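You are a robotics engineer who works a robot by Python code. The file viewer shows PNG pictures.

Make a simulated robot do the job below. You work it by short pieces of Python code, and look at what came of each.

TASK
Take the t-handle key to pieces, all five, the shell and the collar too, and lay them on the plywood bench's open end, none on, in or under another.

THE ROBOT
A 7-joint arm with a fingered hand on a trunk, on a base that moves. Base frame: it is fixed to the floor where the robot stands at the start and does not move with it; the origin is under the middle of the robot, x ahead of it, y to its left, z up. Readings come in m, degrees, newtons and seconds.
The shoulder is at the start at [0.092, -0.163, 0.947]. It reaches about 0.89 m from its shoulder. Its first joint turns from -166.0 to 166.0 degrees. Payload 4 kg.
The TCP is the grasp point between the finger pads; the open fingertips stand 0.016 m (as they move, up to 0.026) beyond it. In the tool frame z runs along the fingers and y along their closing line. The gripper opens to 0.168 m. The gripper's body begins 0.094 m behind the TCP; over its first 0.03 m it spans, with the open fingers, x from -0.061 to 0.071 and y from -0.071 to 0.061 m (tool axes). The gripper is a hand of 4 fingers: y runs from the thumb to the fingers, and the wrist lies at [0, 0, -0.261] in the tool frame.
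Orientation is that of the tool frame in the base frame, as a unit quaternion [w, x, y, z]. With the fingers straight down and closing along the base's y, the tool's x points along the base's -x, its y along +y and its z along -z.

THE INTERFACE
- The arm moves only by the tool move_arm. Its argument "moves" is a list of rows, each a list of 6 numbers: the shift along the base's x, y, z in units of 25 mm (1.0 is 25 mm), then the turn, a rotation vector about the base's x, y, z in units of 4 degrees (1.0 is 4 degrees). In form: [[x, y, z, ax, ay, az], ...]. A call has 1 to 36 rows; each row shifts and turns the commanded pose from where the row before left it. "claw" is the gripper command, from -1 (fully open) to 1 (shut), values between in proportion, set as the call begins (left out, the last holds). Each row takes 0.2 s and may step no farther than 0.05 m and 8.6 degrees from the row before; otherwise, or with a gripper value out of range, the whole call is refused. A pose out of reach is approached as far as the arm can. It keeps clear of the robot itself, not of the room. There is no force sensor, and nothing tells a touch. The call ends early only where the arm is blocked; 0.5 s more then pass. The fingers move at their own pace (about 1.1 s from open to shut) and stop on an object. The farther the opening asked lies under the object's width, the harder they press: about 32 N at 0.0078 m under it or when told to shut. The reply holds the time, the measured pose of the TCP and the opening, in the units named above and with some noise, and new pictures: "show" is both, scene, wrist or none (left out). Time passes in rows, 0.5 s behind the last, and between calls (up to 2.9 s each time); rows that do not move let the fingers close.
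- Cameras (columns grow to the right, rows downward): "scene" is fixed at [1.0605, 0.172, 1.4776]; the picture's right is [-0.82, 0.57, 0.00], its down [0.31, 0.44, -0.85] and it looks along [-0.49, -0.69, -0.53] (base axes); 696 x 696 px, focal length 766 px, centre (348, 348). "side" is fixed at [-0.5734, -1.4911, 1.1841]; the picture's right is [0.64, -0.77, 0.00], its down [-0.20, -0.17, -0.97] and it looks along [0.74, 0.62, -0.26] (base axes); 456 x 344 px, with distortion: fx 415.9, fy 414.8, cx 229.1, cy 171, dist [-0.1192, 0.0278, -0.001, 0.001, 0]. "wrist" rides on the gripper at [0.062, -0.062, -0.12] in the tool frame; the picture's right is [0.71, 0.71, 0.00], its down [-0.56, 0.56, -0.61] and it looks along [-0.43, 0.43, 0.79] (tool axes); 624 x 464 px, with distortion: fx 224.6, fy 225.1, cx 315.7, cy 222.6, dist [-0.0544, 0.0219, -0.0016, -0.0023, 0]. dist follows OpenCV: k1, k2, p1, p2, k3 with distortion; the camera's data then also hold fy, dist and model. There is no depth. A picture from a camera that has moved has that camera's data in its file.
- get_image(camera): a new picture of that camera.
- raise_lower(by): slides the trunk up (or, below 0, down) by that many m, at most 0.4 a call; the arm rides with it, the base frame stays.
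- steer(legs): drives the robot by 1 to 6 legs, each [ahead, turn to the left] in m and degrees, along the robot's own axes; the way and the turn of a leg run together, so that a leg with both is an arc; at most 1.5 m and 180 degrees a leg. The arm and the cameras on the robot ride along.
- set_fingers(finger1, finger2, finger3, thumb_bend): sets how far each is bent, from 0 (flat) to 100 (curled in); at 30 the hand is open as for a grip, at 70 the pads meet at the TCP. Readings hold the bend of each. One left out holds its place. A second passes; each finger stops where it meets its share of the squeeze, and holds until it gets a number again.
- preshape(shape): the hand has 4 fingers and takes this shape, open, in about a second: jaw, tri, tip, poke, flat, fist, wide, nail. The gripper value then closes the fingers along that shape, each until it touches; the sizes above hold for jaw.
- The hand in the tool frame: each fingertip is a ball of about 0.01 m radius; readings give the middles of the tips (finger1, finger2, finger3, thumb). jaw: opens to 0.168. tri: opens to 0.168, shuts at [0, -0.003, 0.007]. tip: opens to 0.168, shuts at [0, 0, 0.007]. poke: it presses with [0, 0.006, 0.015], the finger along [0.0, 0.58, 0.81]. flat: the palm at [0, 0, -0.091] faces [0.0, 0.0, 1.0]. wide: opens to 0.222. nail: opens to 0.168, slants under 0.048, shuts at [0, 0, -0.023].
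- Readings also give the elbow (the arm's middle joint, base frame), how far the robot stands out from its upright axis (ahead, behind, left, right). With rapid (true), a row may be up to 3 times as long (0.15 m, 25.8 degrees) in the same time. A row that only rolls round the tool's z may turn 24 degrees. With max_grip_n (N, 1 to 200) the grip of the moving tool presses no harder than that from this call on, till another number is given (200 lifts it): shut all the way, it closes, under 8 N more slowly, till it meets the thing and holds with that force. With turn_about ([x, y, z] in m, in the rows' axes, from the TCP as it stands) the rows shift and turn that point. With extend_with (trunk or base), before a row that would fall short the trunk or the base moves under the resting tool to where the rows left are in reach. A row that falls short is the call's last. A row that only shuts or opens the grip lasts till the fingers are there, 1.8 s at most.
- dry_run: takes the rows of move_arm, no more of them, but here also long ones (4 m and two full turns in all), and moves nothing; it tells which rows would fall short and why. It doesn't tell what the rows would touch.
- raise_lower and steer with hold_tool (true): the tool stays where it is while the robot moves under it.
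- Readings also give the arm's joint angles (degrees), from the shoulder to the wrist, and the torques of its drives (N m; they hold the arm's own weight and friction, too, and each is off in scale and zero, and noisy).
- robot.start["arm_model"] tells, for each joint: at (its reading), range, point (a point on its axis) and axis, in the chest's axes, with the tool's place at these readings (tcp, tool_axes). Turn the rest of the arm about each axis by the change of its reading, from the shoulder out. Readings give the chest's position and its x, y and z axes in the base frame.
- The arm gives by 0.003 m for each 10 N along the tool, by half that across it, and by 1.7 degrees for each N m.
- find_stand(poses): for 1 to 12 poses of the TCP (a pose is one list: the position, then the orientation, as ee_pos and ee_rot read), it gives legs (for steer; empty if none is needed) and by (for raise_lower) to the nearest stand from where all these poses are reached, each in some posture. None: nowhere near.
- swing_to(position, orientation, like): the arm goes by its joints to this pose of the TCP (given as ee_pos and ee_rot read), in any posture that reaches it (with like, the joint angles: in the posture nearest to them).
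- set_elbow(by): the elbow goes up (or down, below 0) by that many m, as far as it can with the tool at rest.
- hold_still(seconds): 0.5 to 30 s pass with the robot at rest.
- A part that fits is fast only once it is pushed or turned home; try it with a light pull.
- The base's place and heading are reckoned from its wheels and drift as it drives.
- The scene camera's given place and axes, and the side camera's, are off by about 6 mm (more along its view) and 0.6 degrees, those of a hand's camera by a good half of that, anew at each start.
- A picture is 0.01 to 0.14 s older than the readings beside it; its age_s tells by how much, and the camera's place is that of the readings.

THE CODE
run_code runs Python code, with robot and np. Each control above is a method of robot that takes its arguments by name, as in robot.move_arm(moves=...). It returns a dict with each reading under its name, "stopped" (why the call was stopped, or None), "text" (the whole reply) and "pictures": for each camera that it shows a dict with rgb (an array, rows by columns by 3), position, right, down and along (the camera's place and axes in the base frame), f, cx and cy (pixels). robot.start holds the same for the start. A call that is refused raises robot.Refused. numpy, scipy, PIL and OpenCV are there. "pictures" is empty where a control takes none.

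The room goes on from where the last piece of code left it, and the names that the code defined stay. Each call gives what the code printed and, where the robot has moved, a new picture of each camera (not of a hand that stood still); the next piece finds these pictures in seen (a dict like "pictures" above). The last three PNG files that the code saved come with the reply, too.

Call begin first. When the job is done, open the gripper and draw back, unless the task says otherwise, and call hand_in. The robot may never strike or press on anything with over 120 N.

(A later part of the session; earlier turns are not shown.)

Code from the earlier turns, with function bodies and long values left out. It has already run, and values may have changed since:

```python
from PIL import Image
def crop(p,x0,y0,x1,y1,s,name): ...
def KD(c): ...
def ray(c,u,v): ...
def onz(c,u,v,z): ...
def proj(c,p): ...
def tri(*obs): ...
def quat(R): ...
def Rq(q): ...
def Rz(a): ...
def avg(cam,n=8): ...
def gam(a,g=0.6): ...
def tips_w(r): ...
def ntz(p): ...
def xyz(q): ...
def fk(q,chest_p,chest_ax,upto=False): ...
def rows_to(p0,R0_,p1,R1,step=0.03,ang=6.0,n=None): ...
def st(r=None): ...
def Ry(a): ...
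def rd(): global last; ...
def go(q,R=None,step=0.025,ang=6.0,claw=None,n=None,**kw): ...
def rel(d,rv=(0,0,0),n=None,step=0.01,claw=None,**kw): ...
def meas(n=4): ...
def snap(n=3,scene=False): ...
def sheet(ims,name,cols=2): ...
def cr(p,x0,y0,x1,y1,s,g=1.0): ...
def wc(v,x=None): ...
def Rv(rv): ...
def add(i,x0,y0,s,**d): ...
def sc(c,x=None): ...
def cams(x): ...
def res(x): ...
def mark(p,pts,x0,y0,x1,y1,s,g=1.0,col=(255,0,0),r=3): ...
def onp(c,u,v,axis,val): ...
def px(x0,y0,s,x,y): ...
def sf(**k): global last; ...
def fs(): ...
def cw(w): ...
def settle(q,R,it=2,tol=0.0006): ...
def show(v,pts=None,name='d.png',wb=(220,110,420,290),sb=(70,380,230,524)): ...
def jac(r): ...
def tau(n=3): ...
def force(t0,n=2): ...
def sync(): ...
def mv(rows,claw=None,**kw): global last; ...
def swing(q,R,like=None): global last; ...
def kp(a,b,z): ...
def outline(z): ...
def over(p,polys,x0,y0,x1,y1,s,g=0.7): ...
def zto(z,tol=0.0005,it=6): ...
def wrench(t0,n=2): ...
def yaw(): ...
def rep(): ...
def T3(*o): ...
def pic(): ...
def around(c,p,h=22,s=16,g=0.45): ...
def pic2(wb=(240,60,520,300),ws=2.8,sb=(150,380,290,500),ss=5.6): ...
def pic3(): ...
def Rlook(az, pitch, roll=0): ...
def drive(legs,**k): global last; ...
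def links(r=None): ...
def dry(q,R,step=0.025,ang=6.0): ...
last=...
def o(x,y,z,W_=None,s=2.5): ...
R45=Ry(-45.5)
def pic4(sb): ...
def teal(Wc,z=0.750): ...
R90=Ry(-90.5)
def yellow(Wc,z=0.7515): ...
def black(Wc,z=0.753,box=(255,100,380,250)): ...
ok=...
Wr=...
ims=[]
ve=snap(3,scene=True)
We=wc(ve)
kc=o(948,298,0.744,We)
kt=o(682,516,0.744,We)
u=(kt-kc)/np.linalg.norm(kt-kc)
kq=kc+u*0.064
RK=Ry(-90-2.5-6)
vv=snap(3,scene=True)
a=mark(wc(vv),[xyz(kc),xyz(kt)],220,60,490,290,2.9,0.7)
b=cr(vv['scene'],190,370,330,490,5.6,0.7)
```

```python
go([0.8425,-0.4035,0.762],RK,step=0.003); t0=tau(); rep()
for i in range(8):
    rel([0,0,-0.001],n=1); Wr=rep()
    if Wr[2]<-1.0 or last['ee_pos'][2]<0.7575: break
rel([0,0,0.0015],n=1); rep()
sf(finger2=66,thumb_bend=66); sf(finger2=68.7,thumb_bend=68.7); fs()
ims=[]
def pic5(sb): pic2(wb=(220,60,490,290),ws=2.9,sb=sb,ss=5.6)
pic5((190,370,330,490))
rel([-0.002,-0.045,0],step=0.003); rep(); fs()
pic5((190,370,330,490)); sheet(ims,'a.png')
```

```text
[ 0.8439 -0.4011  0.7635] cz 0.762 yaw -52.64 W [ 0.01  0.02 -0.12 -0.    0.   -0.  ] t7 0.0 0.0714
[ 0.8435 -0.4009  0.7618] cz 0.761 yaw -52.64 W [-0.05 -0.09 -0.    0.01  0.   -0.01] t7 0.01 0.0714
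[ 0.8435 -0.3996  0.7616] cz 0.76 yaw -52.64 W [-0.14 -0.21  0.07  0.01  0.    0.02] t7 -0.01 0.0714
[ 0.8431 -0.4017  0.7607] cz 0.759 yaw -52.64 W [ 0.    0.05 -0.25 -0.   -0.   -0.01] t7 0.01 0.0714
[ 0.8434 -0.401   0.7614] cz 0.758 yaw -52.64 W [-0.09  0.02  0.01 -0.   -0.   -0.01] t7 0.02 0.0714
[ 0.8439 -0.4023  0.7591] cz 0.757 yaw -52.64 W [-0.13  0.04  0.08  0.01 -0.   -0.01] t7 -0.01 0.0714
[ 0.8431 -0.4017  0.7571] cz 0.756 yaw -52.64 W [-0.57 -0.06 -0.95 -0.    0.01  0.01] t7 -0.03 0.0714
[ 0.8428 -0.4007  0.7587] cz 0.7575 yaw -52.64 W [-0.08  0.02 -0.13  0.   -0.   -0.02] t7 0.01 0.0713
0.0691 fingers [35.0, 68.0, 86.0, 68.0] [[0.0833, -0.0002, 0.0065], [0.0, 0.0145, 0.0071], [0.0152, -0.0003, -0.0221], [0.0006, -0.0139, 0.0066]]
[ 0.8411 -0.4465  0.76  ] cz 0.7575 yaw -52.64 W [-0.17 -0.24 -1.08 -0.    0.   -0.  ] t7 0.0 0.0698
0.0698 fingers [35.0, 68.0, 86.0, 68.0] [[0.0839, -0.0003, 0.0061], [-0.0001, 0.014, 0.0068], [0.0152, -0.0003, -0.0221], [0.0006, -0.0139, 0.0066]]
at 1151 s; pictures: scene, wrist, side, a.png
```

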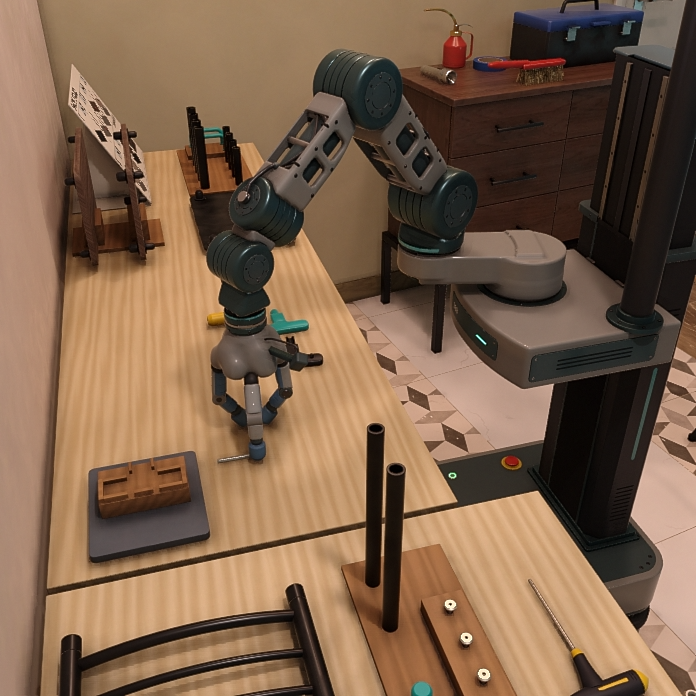

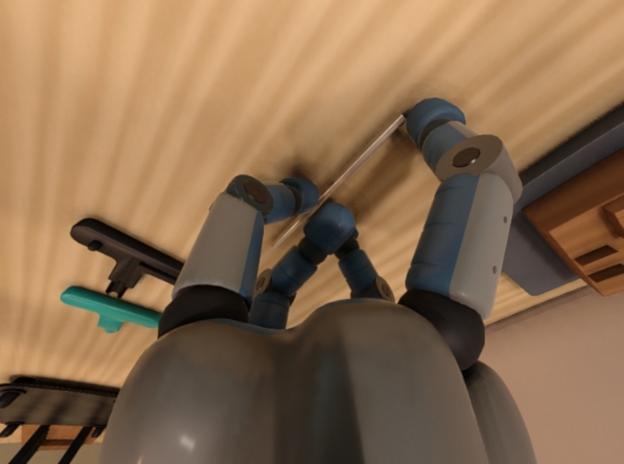

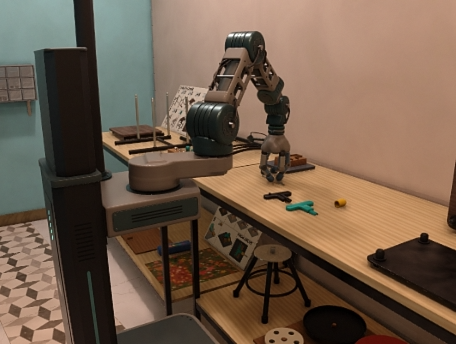

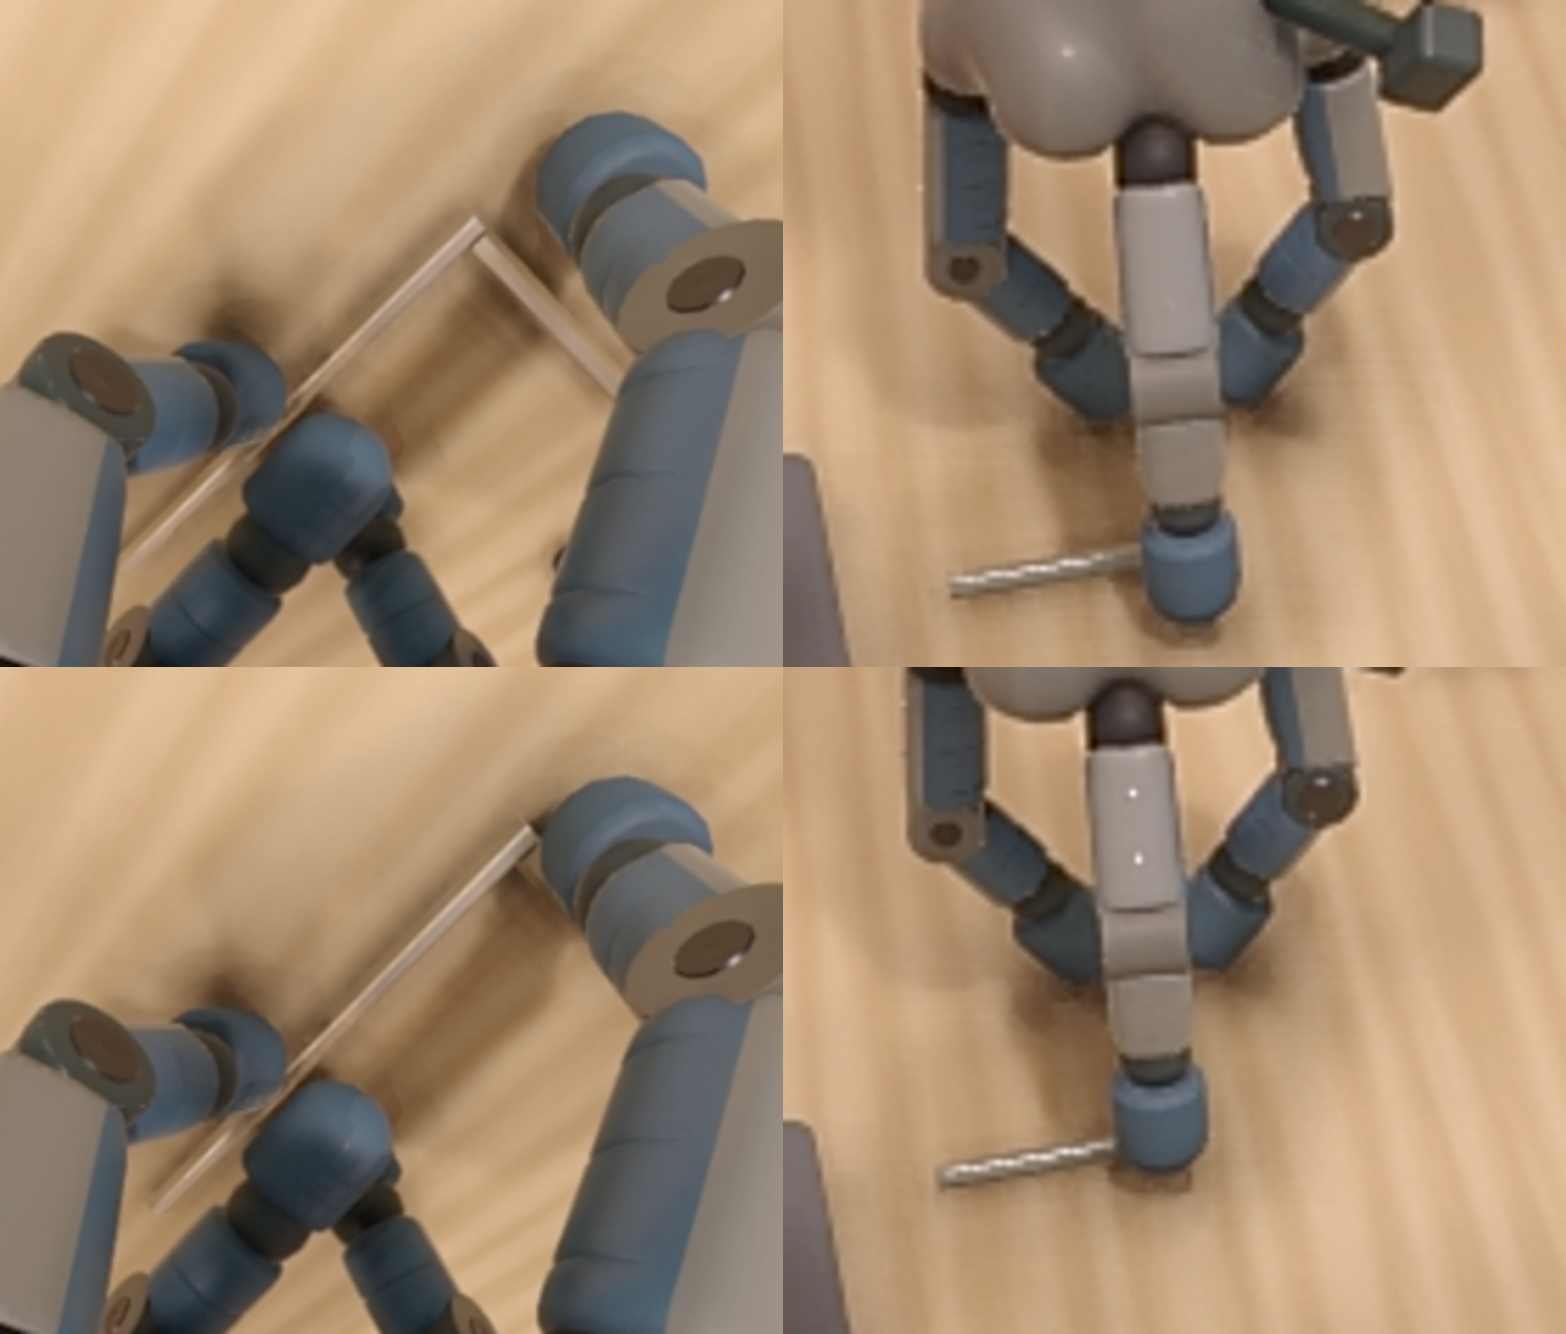

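```python
ims=[]
for q in ([0.838,-0.52,0.757],[0.836,-0.60,0.757]):
    t0=tau(); go(q,RK,step=0.004); Wr=rep(); fs()
    assert np.linalg.norm(Wr[:2])<4
pic5((180,290,320,410))
t0=tau(); go([0.830,-0.66,0.757],RK,step=0.004); rep(); fs()
pic5((180,280,320,400)); sheet(ims,'a.png')
```

```text
[ 0.8371 -0.5182  0.7585] cz 0.757 yaw -52.8 W [ 0.05  0.21 -1.06 -0.04  0.   -0.01] t7 0.0 0.0695
0.0695 fingers [35.0, 68.0, 86.0, 68.0] [[0.0847, -0.0001, 0.0055], [-0.0001, 0.014, 0.0068], [0.0152, -0.0003, -0.0221], [0.0006, -0.0139, 0.0066]]
[ 0.8345 -0.6002  0.7589] cz 0.757 yaw -52.8 W [-0.15 -0.18  0.4  -0.01  0.01 -0.04] t7 0.03 0.069
0.069 fingers [35.0, 68.0, 86.0, 68.0] [[0.0833, -0.0003, 0.007], [-0.0001, 0.014, 0.0068], [0.0152, -0.0003, -0.0221], [0.0006, -0.0139, 0.0066]]
[ 0.8275 -0.6601  0.7588] cz 0.757 yaw -52.74 W [ 0.27  0.27 -0.06 -0.02  0.    0.02] t7 -0.02 0.07
0.07 fingers [35.0, 68.0, 86.0, 68.0] [[0.0838, -0.0002, 0.0058], [-0.0001, 0.014, 0.0068], [0.0152, -0.0003, -0.0221], [0.0006, -0.0139, 0.0066]]
at 1171 s; pictures: scene, wrist, side, a.png
```

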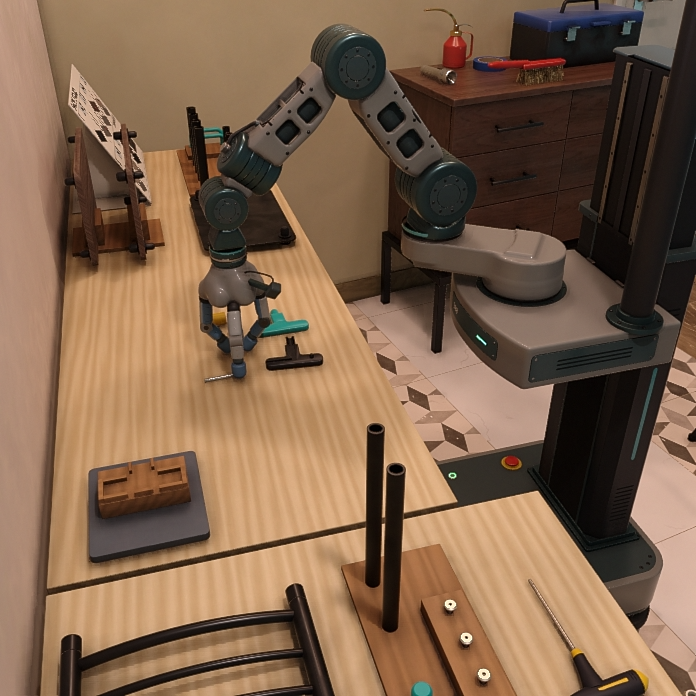

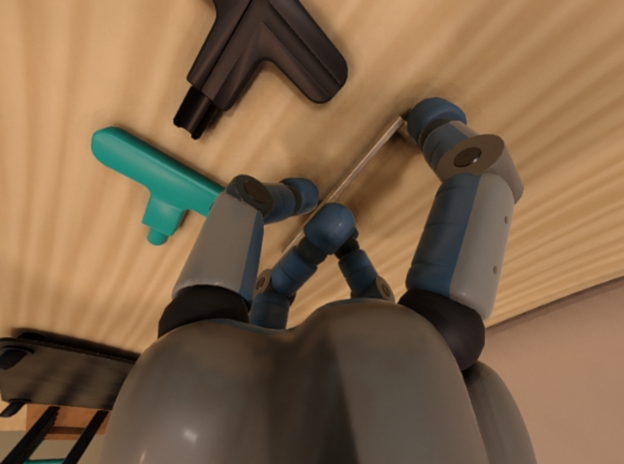

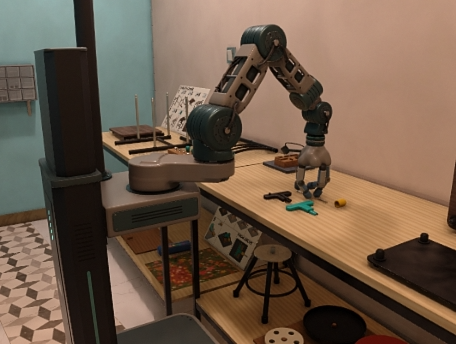

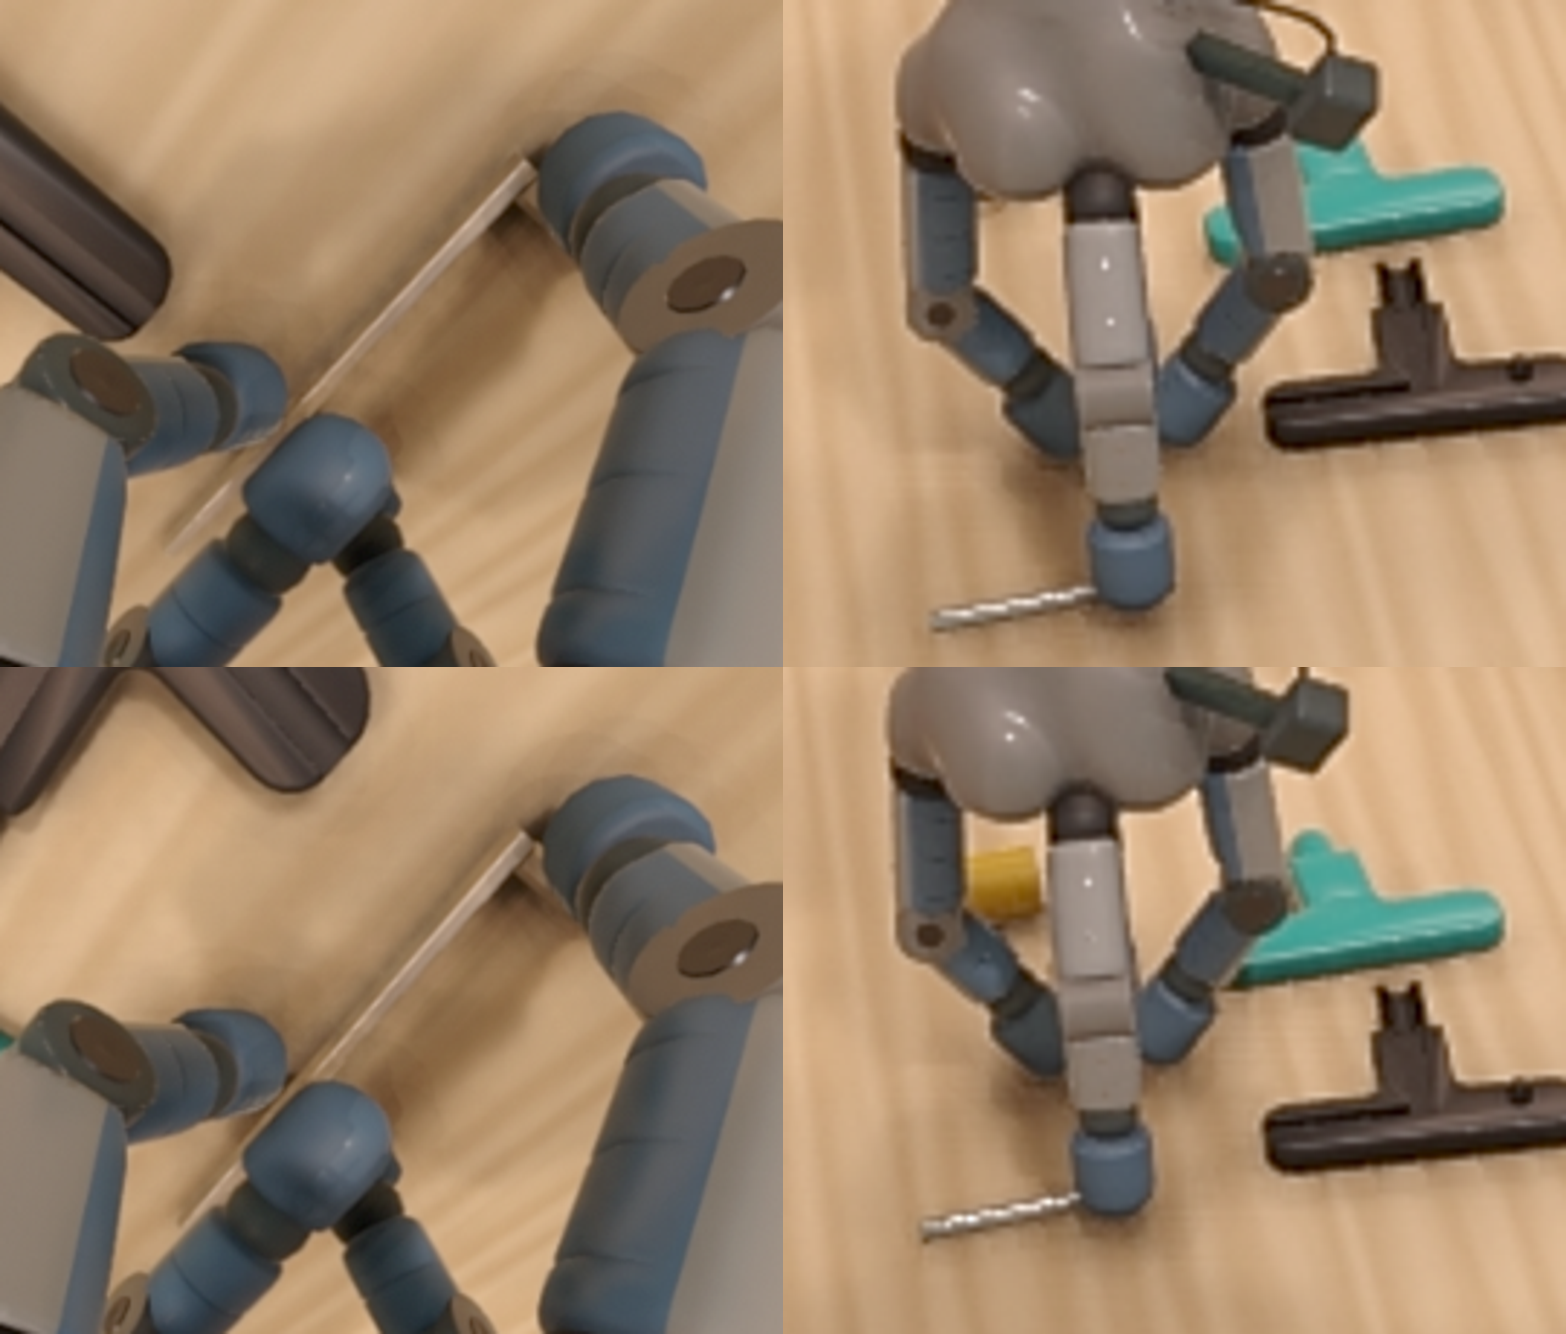

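```python
rel([0,0.005,0],n=2); sf(finger2=67,thumb_bend=67)
rel([0,0,0.03],step=0.004)
go([0.88,-0.50,0.88],R90)
last=robot.preshape(shape='jaw')
mv([[0]*6]*2,claw=cw(0.14),max_grip_n=25); rd(); fs()
go([1.0,-0.325,0.88],R90)
go([1.01,-0.322,0.83],R90,step=0.01); st()
vj=snap(3,scene=True)
Image.fromarray(cr(vj,200,60,480,320,5.5,0.7)).save('a.png')
Image.fromarray(cr(vj['scene'],40,340,260,570,6,0.7)).save('b.png')
```

```text
0.1399 jaw [37.0, 37.0, 37.0, 36.0] [[0.0786, 0.0, 0.006], [-0.0002, 0.0789, 0.0069], [-0.0789, 0.0003, 0.0071], [-0.0001, -0.0785, 0.0064]]
time: 1181.9
ee_pos: [0.8284, -0.6407, 0.8819]
ee_rot: [0.001, 0.82, 0.573, 0.0]
gripper_width: 0.1399
shape: jaw
bend: [37.0, 37.0, 37.0, 36.0]
fingertips: [[0.0786, 0.0, 0.006], [-0.0002, 0.0789, 0.0069], [-0.0789, 0.0003, 0.0071], [-0.0001, -0.0785, 0.0064]]
joint angles: [-20.8, 0.6, 68.3, 14.8, -1.1, 96.9, 21.1]
joint torques: [-0.29, -0.14, -15.45, -5.79, -0.01, -0.07, 0.04]
elbow: [0.547, -0.6442, 1.0726]
out of reach, approached as far as the arm can: row 9 (row 9: the arm can't take that pose from this posture; short by 0.006 m and 0.0 degrees)
joints allow a turn about the tool's z of: [150.0, -190.0]
trunk travel left (down, up): [-0.492, 0.098]
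robot x, y, heading: [0.0671, -0.6209, -20.2]
stands out: [0.815, 0.26, 0.341, 0.267]
chest position: [0.0694, -0.6211, 1.0076]
chest axes: [[0.9379, -0.3469, 0.0], [0.3469, 0.9379, 0.0004], [-0.0001, -0.0004, 1.0]] 0.007401146881937953 0.23903705905586872
Traceback (most recent call last):
  File "code117", line 6, in <module>
    go([1.0,-0.325,0.88],R90)
    ~~^^^^^^^^^^^^^^^^^^^^^^^
  File "code10", line 18, in go
    return mv(rows_to(cmd['p'],cmd['R'],xyz(q),R,step,ang,n),claw,**kw)
  File "code27", line 16, in mv
    print(last['text'],e,ea); cmd['p']=np.array(last['ee_pos']); cmd['R']=Rq(last['ee_rot']); raise RuntimeError('move incomplete')
                                                                                              ^^^^^^^^^^^^^^^^^^^^^^^^^^^^^^^^^^^^^
RuntimeError: move incomplete
at 1182 s; pictures: scene, wrist, side
```

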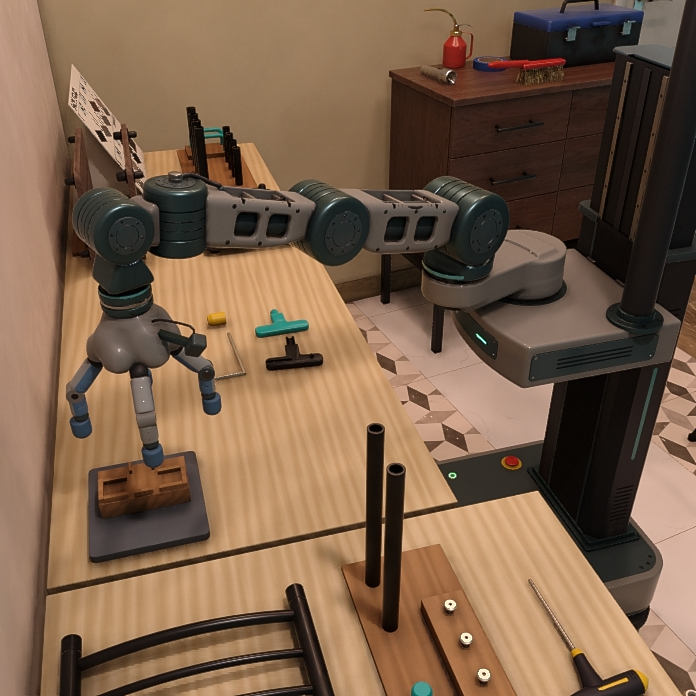

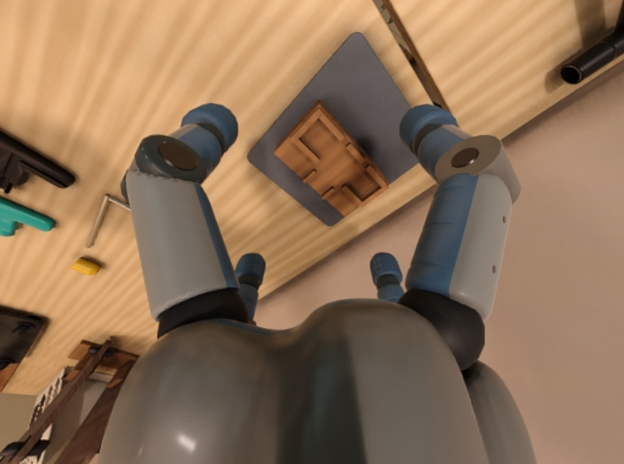

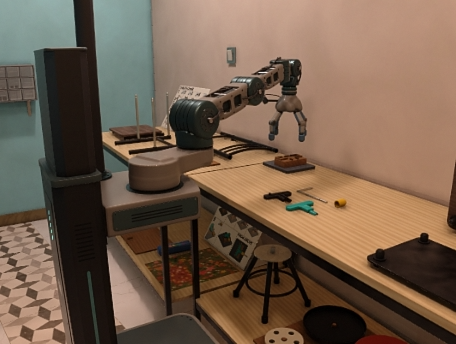

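```python
go([0.90,-0.40,0.90],R90)
w=snap(2); Ww=wc(w)
r=drive([[0.04,0]]); assert not r['stopped']
go([0.97,-0.35,0.86],R90)
go([1.005,-0.325,0.83],R90,step=0.01); st()
vj=snap(3,scene=True)
Image.fromarray(cr(vj,200,40,480,300,5.5,0.7)).save('a.png')
Image.fromarray(cr(vj['scene'],40,340,260,570,6,0.7)).save('b.png')
```

```text
STEER stopped: None
time: 1186.2
elbow: [0.477, -0.6526, 1.2292]
trunk travel left (down, up): [-0.492, 0.098]
robot x, y, heading: [0.1075, -0.6313, -20.2]
stands out: [0.723, 0.262, 0.269, 0.267]
base ntz [ 0.3109 -0.5598  0.    ] heading -0.8000000000000007
t 1190.5 ntz [ 1.0064 -0.3242  0.8308] rv [ -0.13  -0.02 -90.55] w 0.1399 stop None 
  q [-27.4, 7.7, 51.7, 55.5, 0.0, 72.7, 19.4] tau [-0.29, 0.31, -14.07, -6.11, -0.05, -0.05, 0.06] 
  bend [37.0, 37.0, 37.0, 36.0] tips [[0.0786, 0.0, 0.006], [-0.0002, 0.0789, 0.0069], [-0.0789, 0.0003, 0.0071], [-0.0001, -0.0785, 0.0064]]
at 1192 s; pictures: scene, wrist, side, a.png, b.png
```

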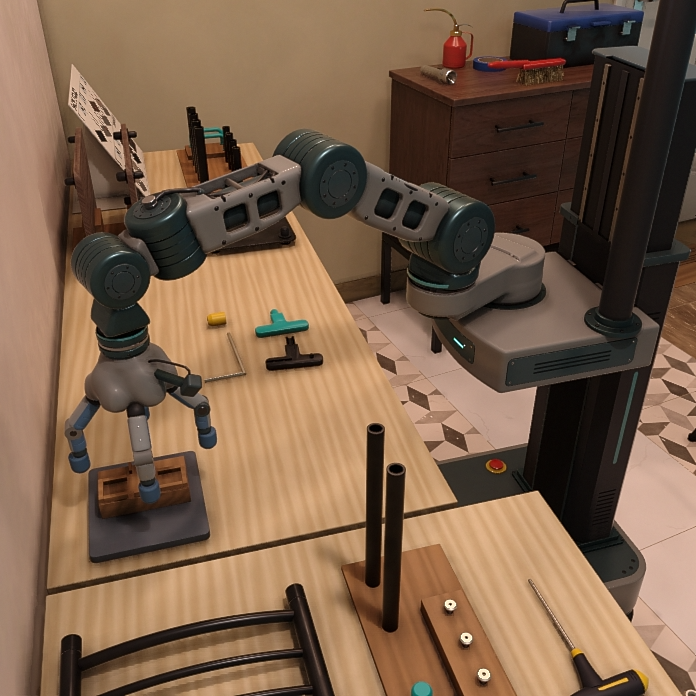

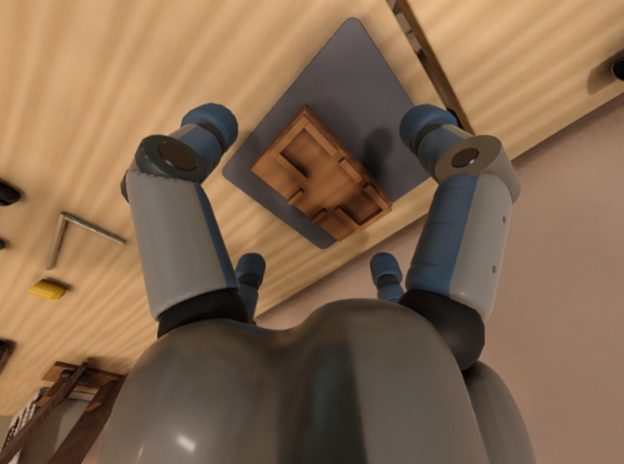

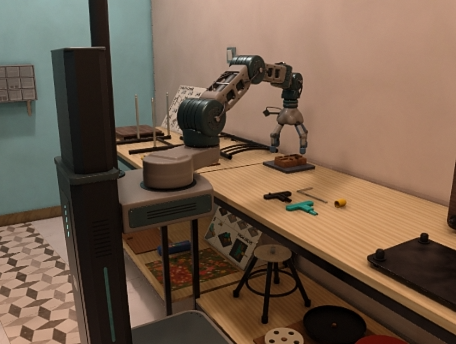

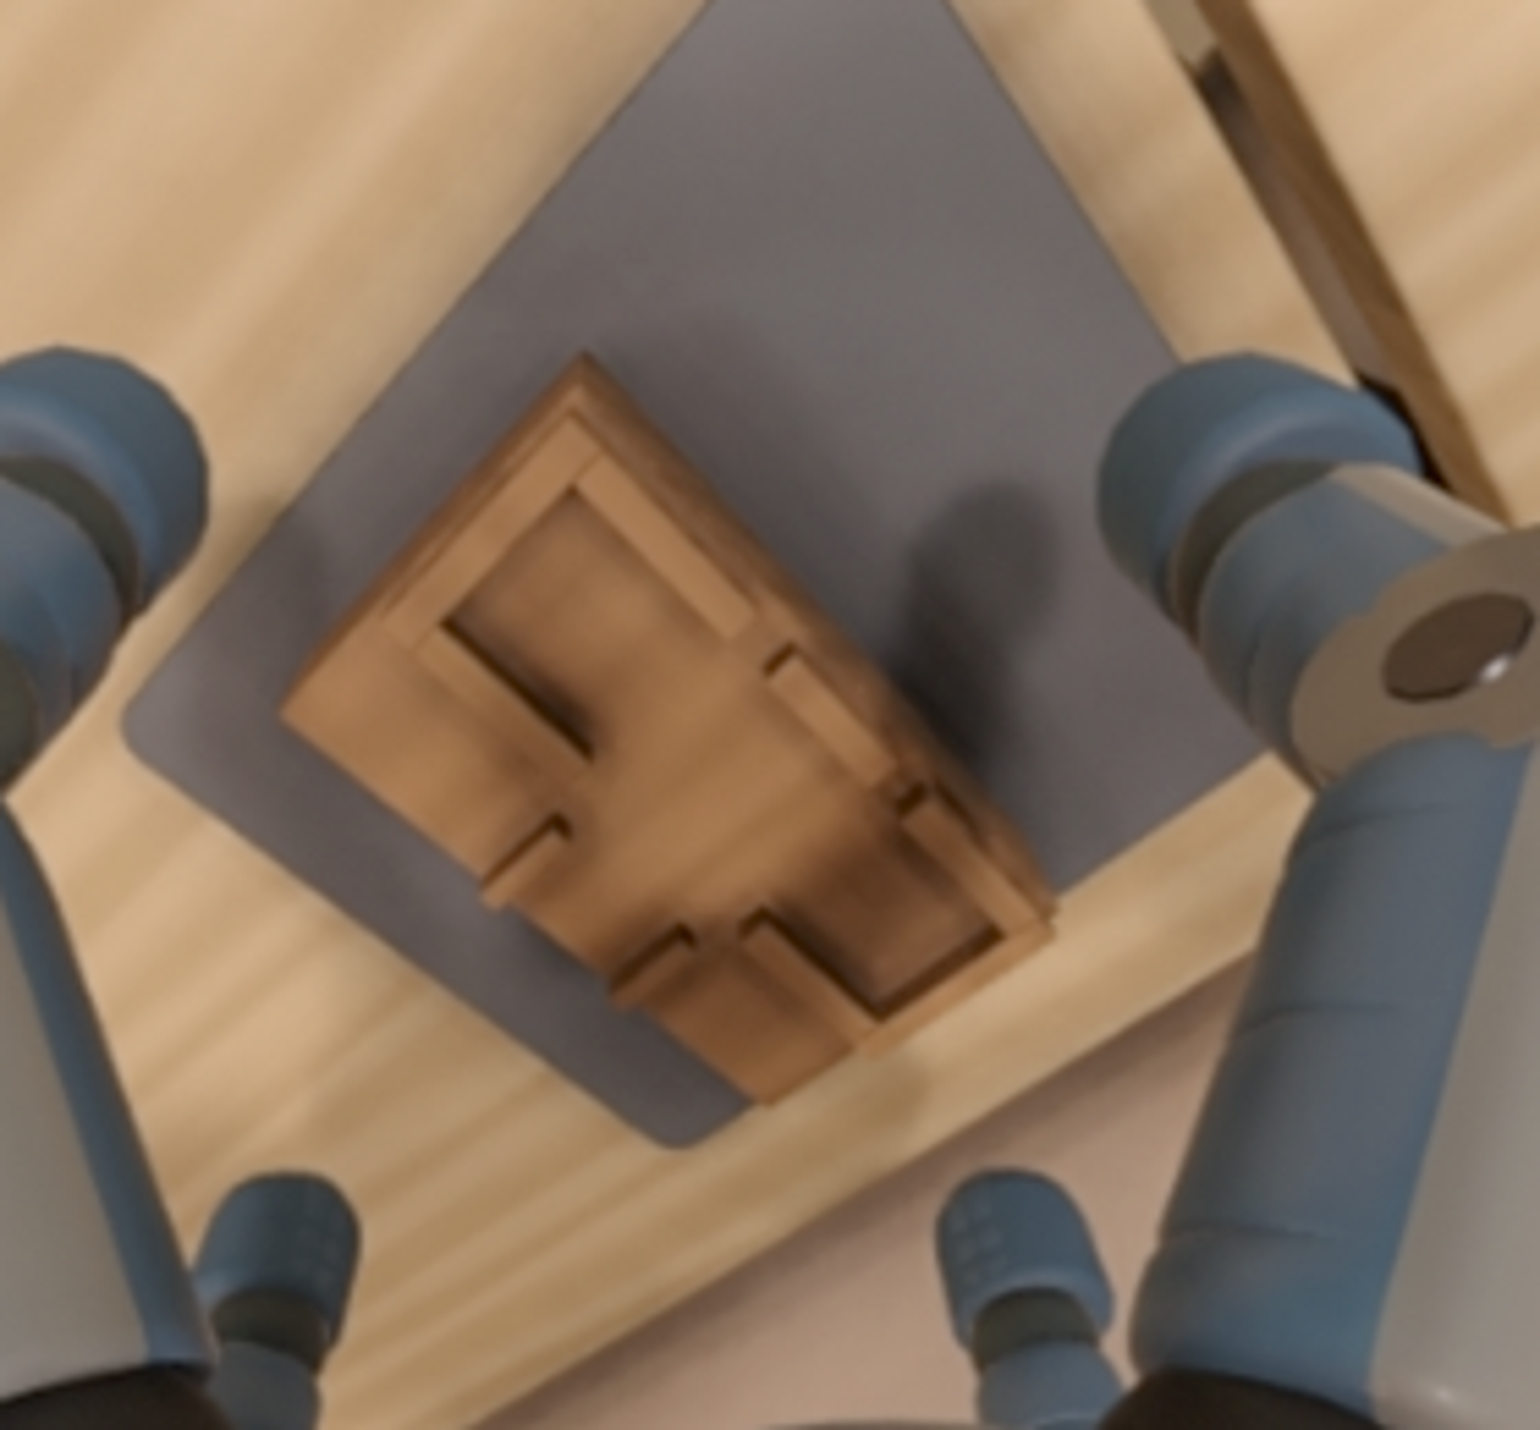

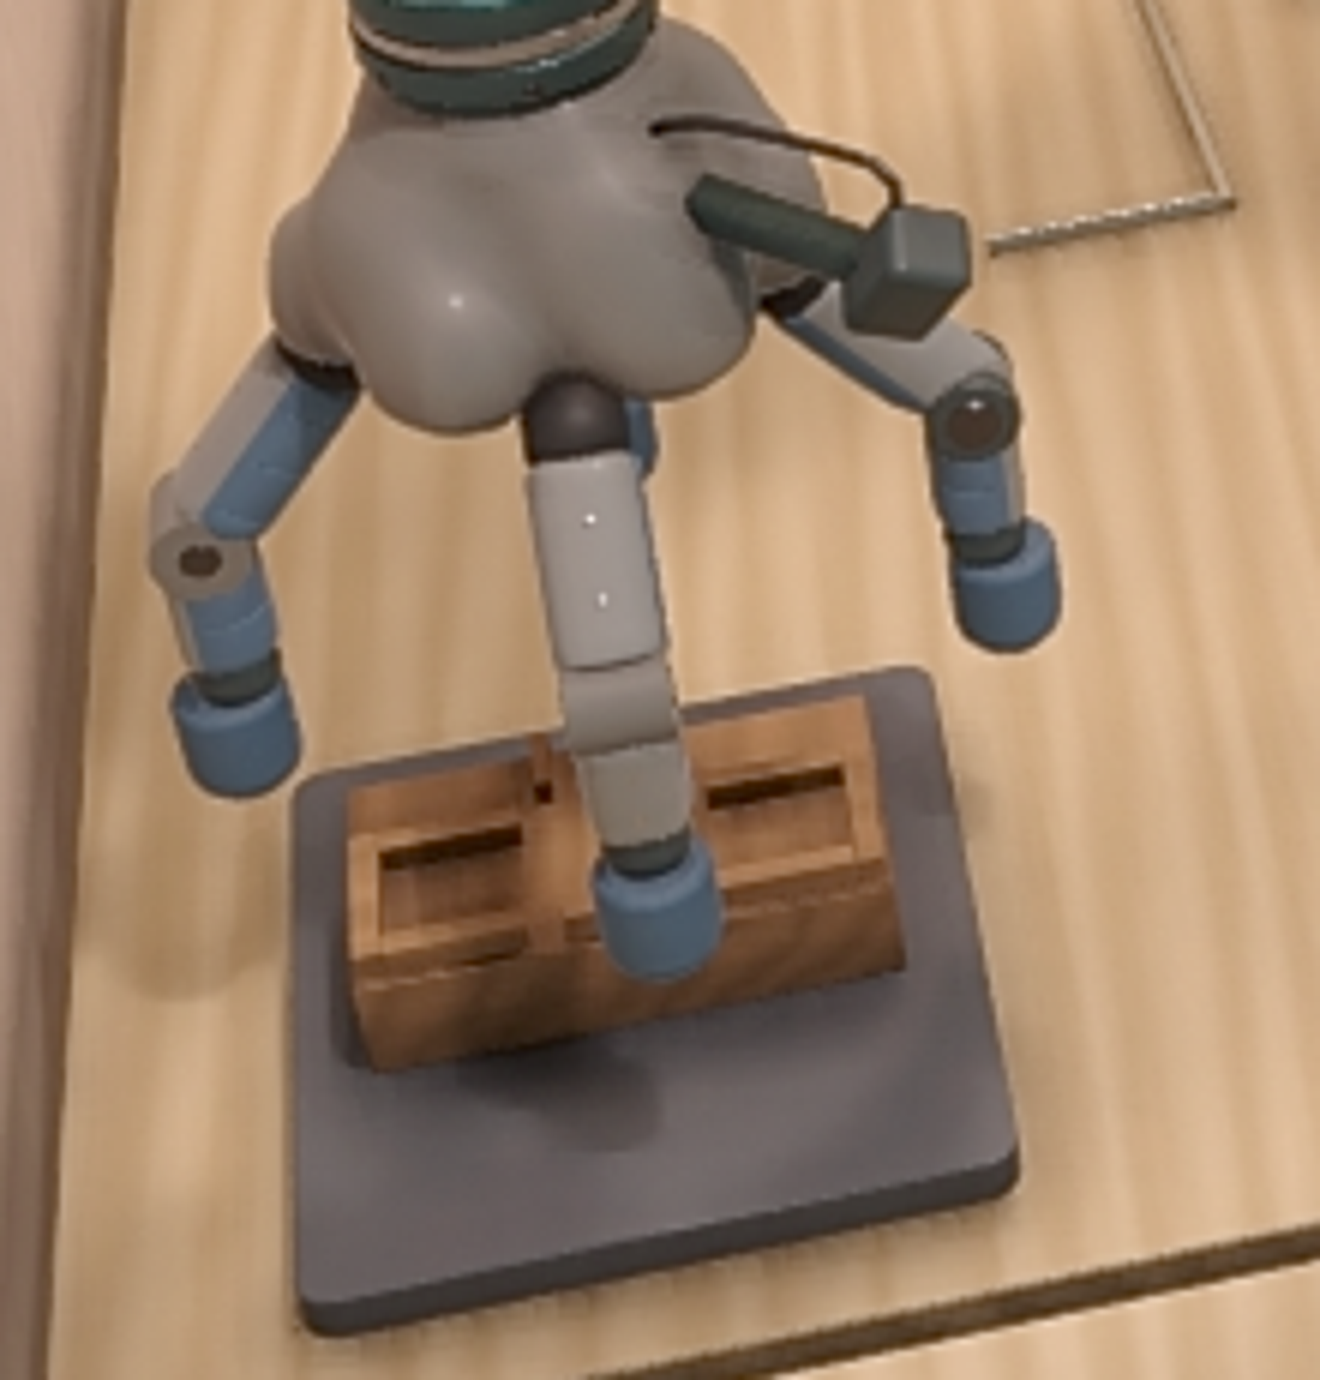

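```python
Wj=wc(vj)
C={}
for nm,(x,y,z) in dict(A=(572,412,0.7897),B=(1054,935,0.7897),C=(770,1105,0.7815),D=(282,715,0.7815),Abot=(586,350,0.7555),edge1=(480,1420,0.7407),edge2=(1250,950,0.7407)).items():
    C[nm]=onp(Wj,*px(200,40,5.5,x,y),2,z); print(nm,C[nm])
cn=np.mean([C[k] for k in 'ABCD'],0); print(cn)
print('key short tip',onp(Wj,125,242,2,0.744),'key corner',onp(Wj,63,214,2,0.744))
dry([1.015,-0.322,0.776],R90)
```

```text
A [ 0.9612 -0.2923  0.7897]
B [ 1.0729 -0.2949  0.7897]
C [ 1.0738 -0.3583  0.7815]
D [ 0.9597 -0.3574  0.7815]
Abot [ 0.9606 -0.291   0.7555]
edge1 [ 1.1388 -0.53    0.7407]
edge2 [ 1.1448 -0.2765  0.7407]
[ 1.0169 -0.3257  0.7856]
key short tip [ 0.901  -0.5849  0.744 ] key corner [ 0.8318 -0.5887  0.744 ]
3 every row is in reach
fingertips at the last pose, as now bent (base frame): [[0.878, -0.567, 0.769], [0.926, -0.669, 0.769], [0.824, -0.716, 0.769], [0.777, -0.615, 0.769]]
at 1192 s; pictures: scene, wrist, side
```

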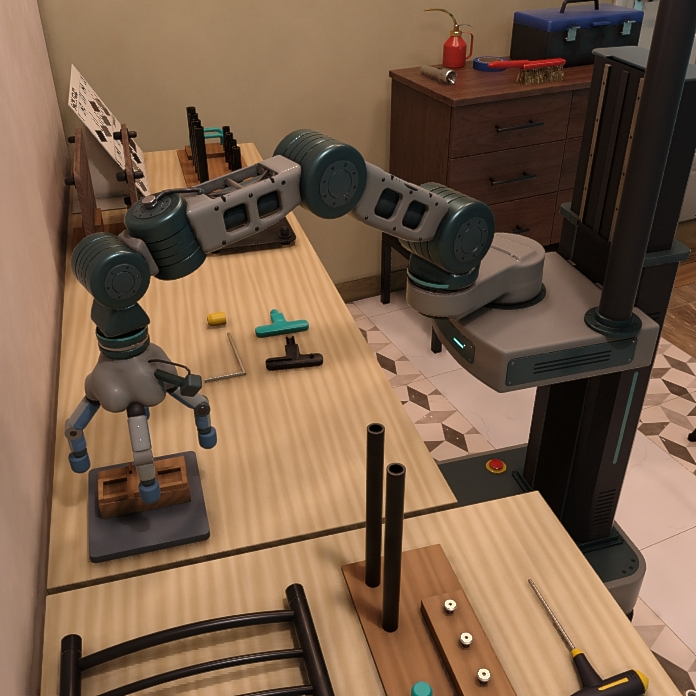

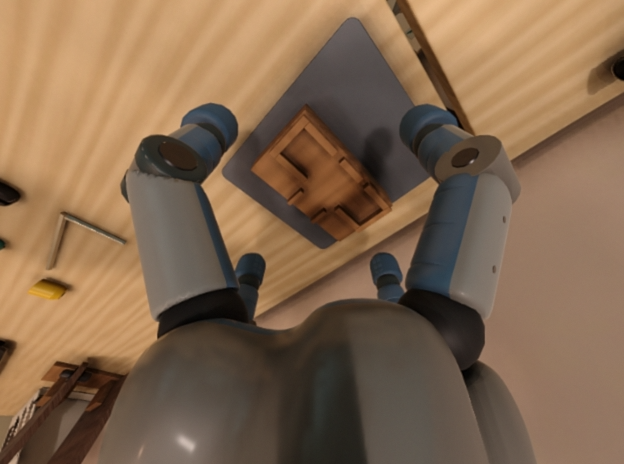

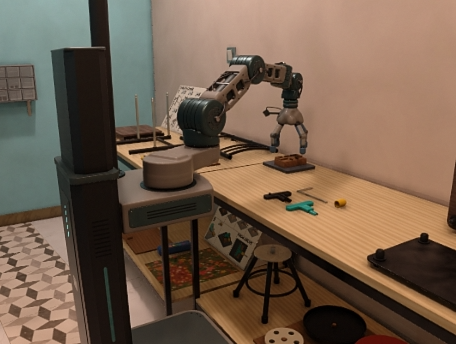

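```python
RJ=Ry(-91)
go([1.015,-0.3255,0.812],RJ,step=0.006); t0=tau(); rep()
go([1.015,-0.3255,0.79],RJ,step=0.003); Wr=rep(); assert np.abs(Wr[:3]).max()<3
go([1.015,-0.3255,0.7765],RJ,step=0.003); Wr=rep(); assert np.abs(Wr[:3]).max()<3
t0=tau()
ims=[]
def pic6(sb): pic2(wb=(180,20,500,295),ws=2.45,sb=sb,ss=4)
pic6((45,400,241,570))
mv([[0]*6]*4,claw=cw(0.05),max_grip_n=25); rd(); rd(); rd(); fs(); rep()
pic6((45,400,241,570)); sheet(ims,'a.png')
```

```text
[ 1.0163 -0.3249  0.8126] cz 0.812 yaw -45.42 W [ 0.06 -0.03 -0.09 -0.    0.   -0.  ] t7 -0.01 0.1399
[ 1.017  -0.3264  0.7889] cz 0.79 yaw -45.42 W [-0.08  0.06 -0.16 -0.   -0.   -0.  ] t7 0.0 0.1399
[ 1.0163 -0.3253  0.7763] cz 0.7765 yaw -45.42 W [ 0.02  0.06 -0.13 -0.   -0.   -0.01] t7 0.0 0.1399
0.0937 jaw [56.0, 44.0, 56.0, 44.0] [[0.0397, 0.0001, 0.0061], [0.0, 0.0643, 0.0064], [-0.04, -0.0002, 0.0059], [0.0001, -0.0646, 0.0063]]
[ 1.0168 -0.3249  0.7762] cz 0.7765 yaw -45.42 W [-0.05 -2.17  4.07 -0.04 -0.01 -0.  ] t7 -0.03 0.0937
at 1208 s; pictures: scene, wrist, side, a.png
```

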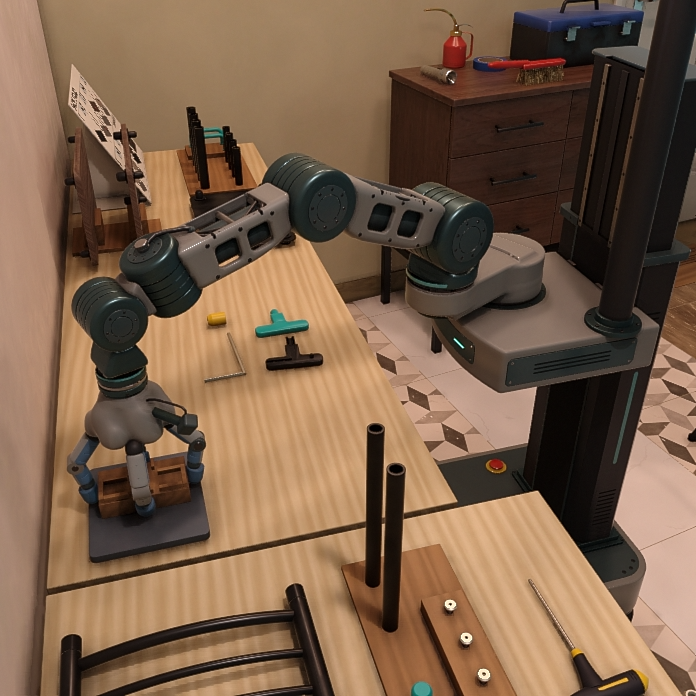

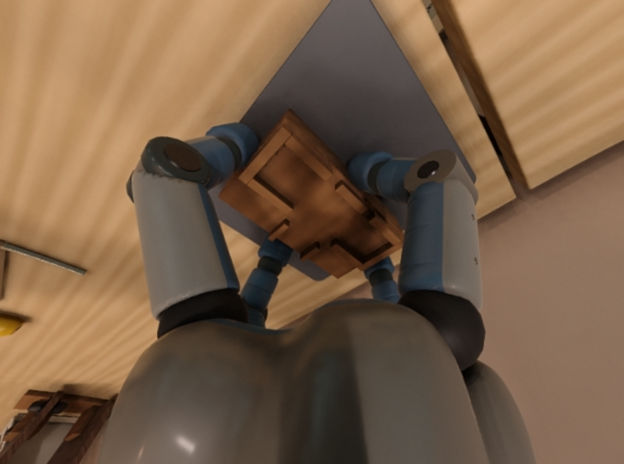

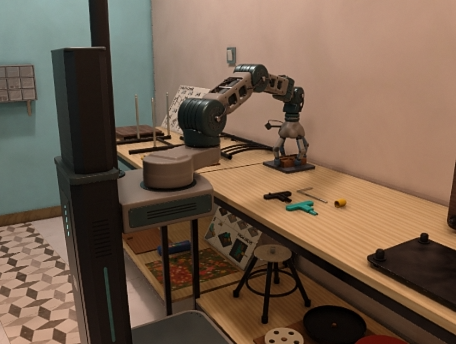

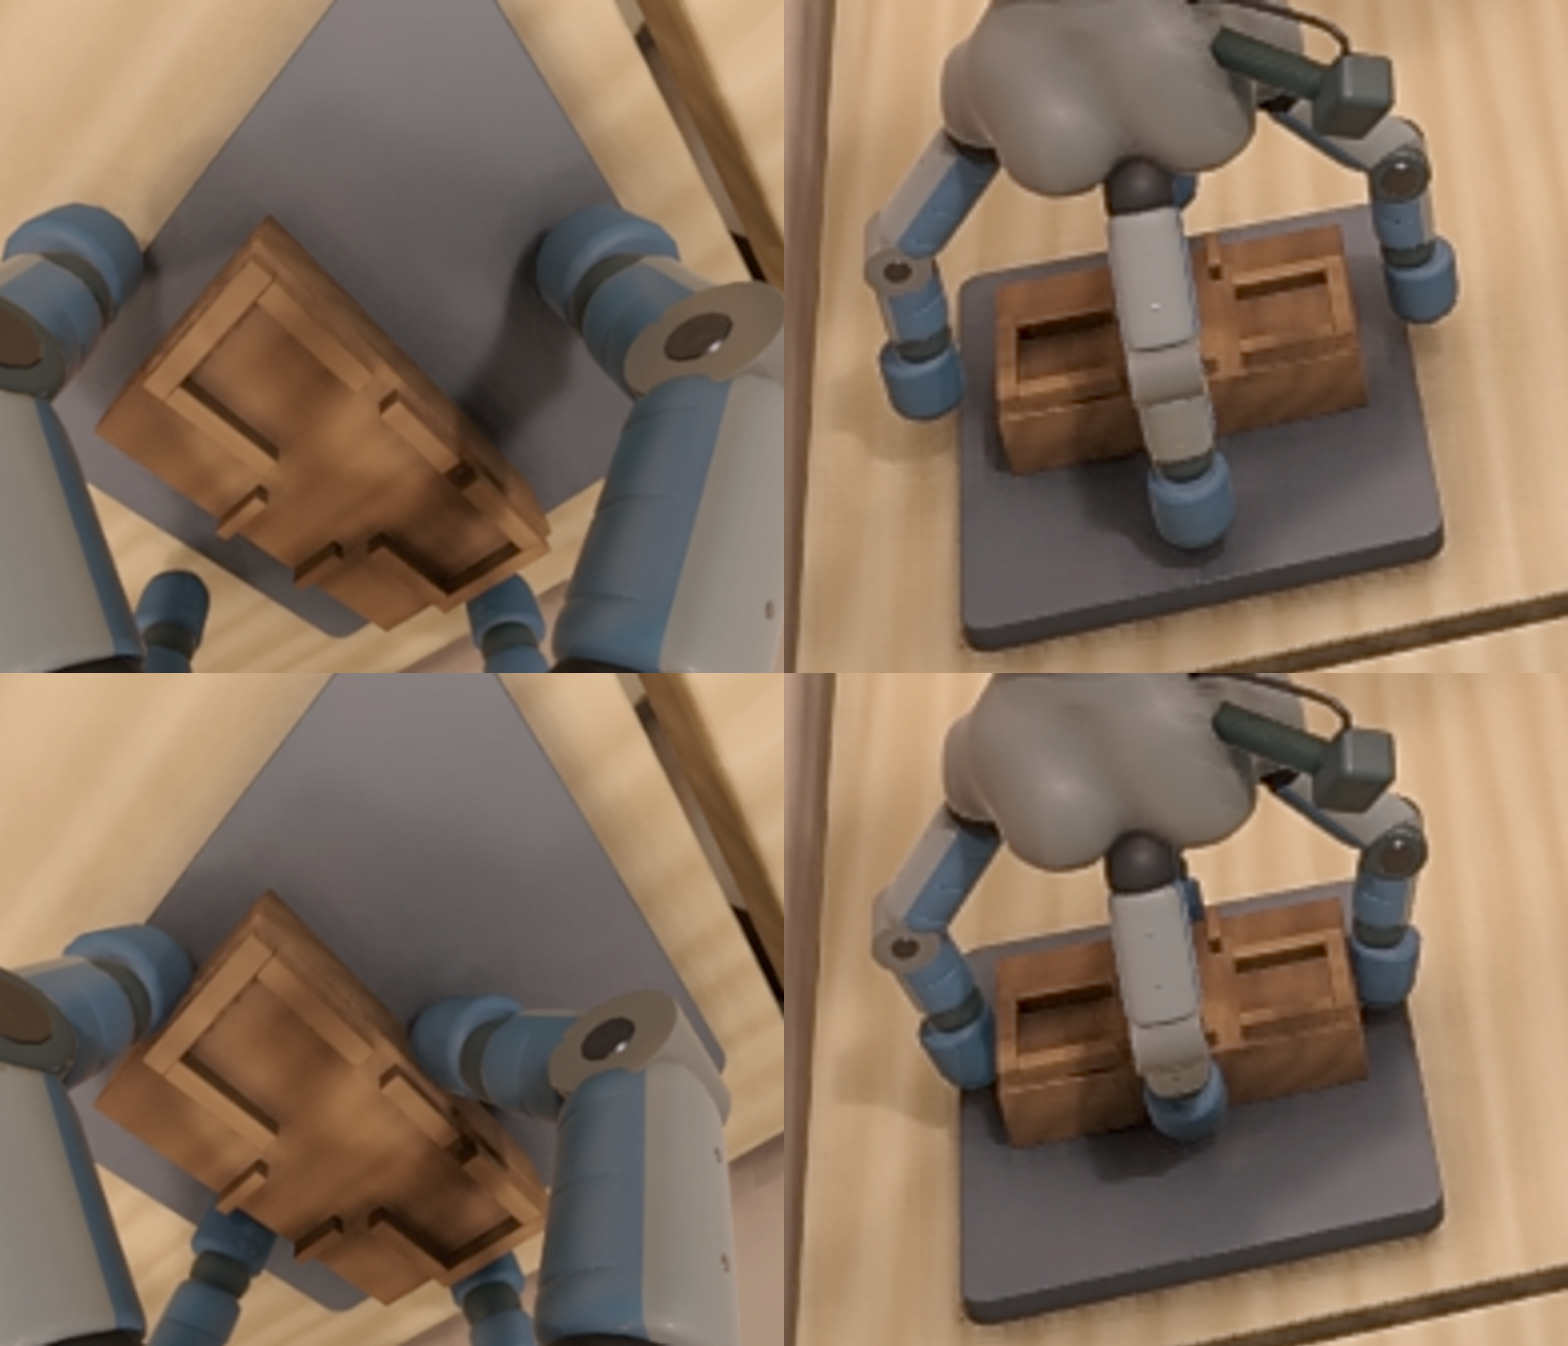

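```python
prev=4
for i in range(10):
    rel([0,0,0.0015],n=1); Wr=rep()
    if Wr[2]>22 or last['ee_pos'][2]>0.7835: break
fs()
ims=[]; pic6((45,400,241,570)); sheet(ims,'a.png')
```

```text
[ 1.0169 -0.325   0.7763] cz 0.778 yaw -45.42 W [-0.27 -2.45  6.12 -0.04 -0.01 -0.  ] t7 -0.02 0.0937
[ 1.0168 -0.3249  0.7764] cz 0.7795 yaw -45.42 W [-2.92 -2.7   8.52 -0.03 -0.   -0.02] t7 0.0 0.0937
[ 1.0168 -0.325   0.7766] cz 0.781 yaw -45.42 W [-3.62 -2.83 11.59 -0.03  0.   -0.01] t7 0.03 0.0931
[ 1.0168 -0.325   0.7767] cz 0.7825 yaw -45.42 W [-3.98 -3.05 13.81 -0.05 -0.   -0.  ] t7 0.0 0.093
[ 1.0149 -0.3247  0.7774] cz 0.784 yaw -45.42 W [-1.77 -2.88 14.63 -0.04 -0.01 -0.01] t7 -0.01 0.093
[ 1.0149 -0.3247  0.7775] cz 0.7855 yaw -45.42 W [-1.38 -2.91 16.29 -0.03  0.   -0.  ] t7 -0.02 0.0932
[ 1.0168 -0.3256  0.7776] cz 0.787 yaw -45.36 W [ 0.53  0.45 20.04 -0.02  0.01 -0.02] t7 0.03 0.0933
[ 1.0167 -0.325   0.779 ] cz 0.7885 yaw -45.42 W [ 0.26  0.05 21.16  0.01  0.01 -0.01] t7 0.02 0.0933
[ 1.0182 -0.3257  0.7808] cz 0.79 yaw -45.42 W [ 0.34  0.17 21.22  0.    0.01  0.02] t7 -0.02 0.0933
[ 1.0173 -0.326   0.7828] cz 0.7915 yaw -45.42 W [ 0.31  0.13 21.25  0.01  0.01  0.01] t7 0.03 0.0933
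0.0933 jaw [56.0, 44.0, 56.0, 44.0] [[0.0397, 0.0001, 0.0061], [0.0, 0.0643, 0.0064], [-0.04, -0.0002, 0.0059], [0.0001, -0.0646, 0.0063]]
at 1224 s; pictures: scene, wrist, side, a.png
```

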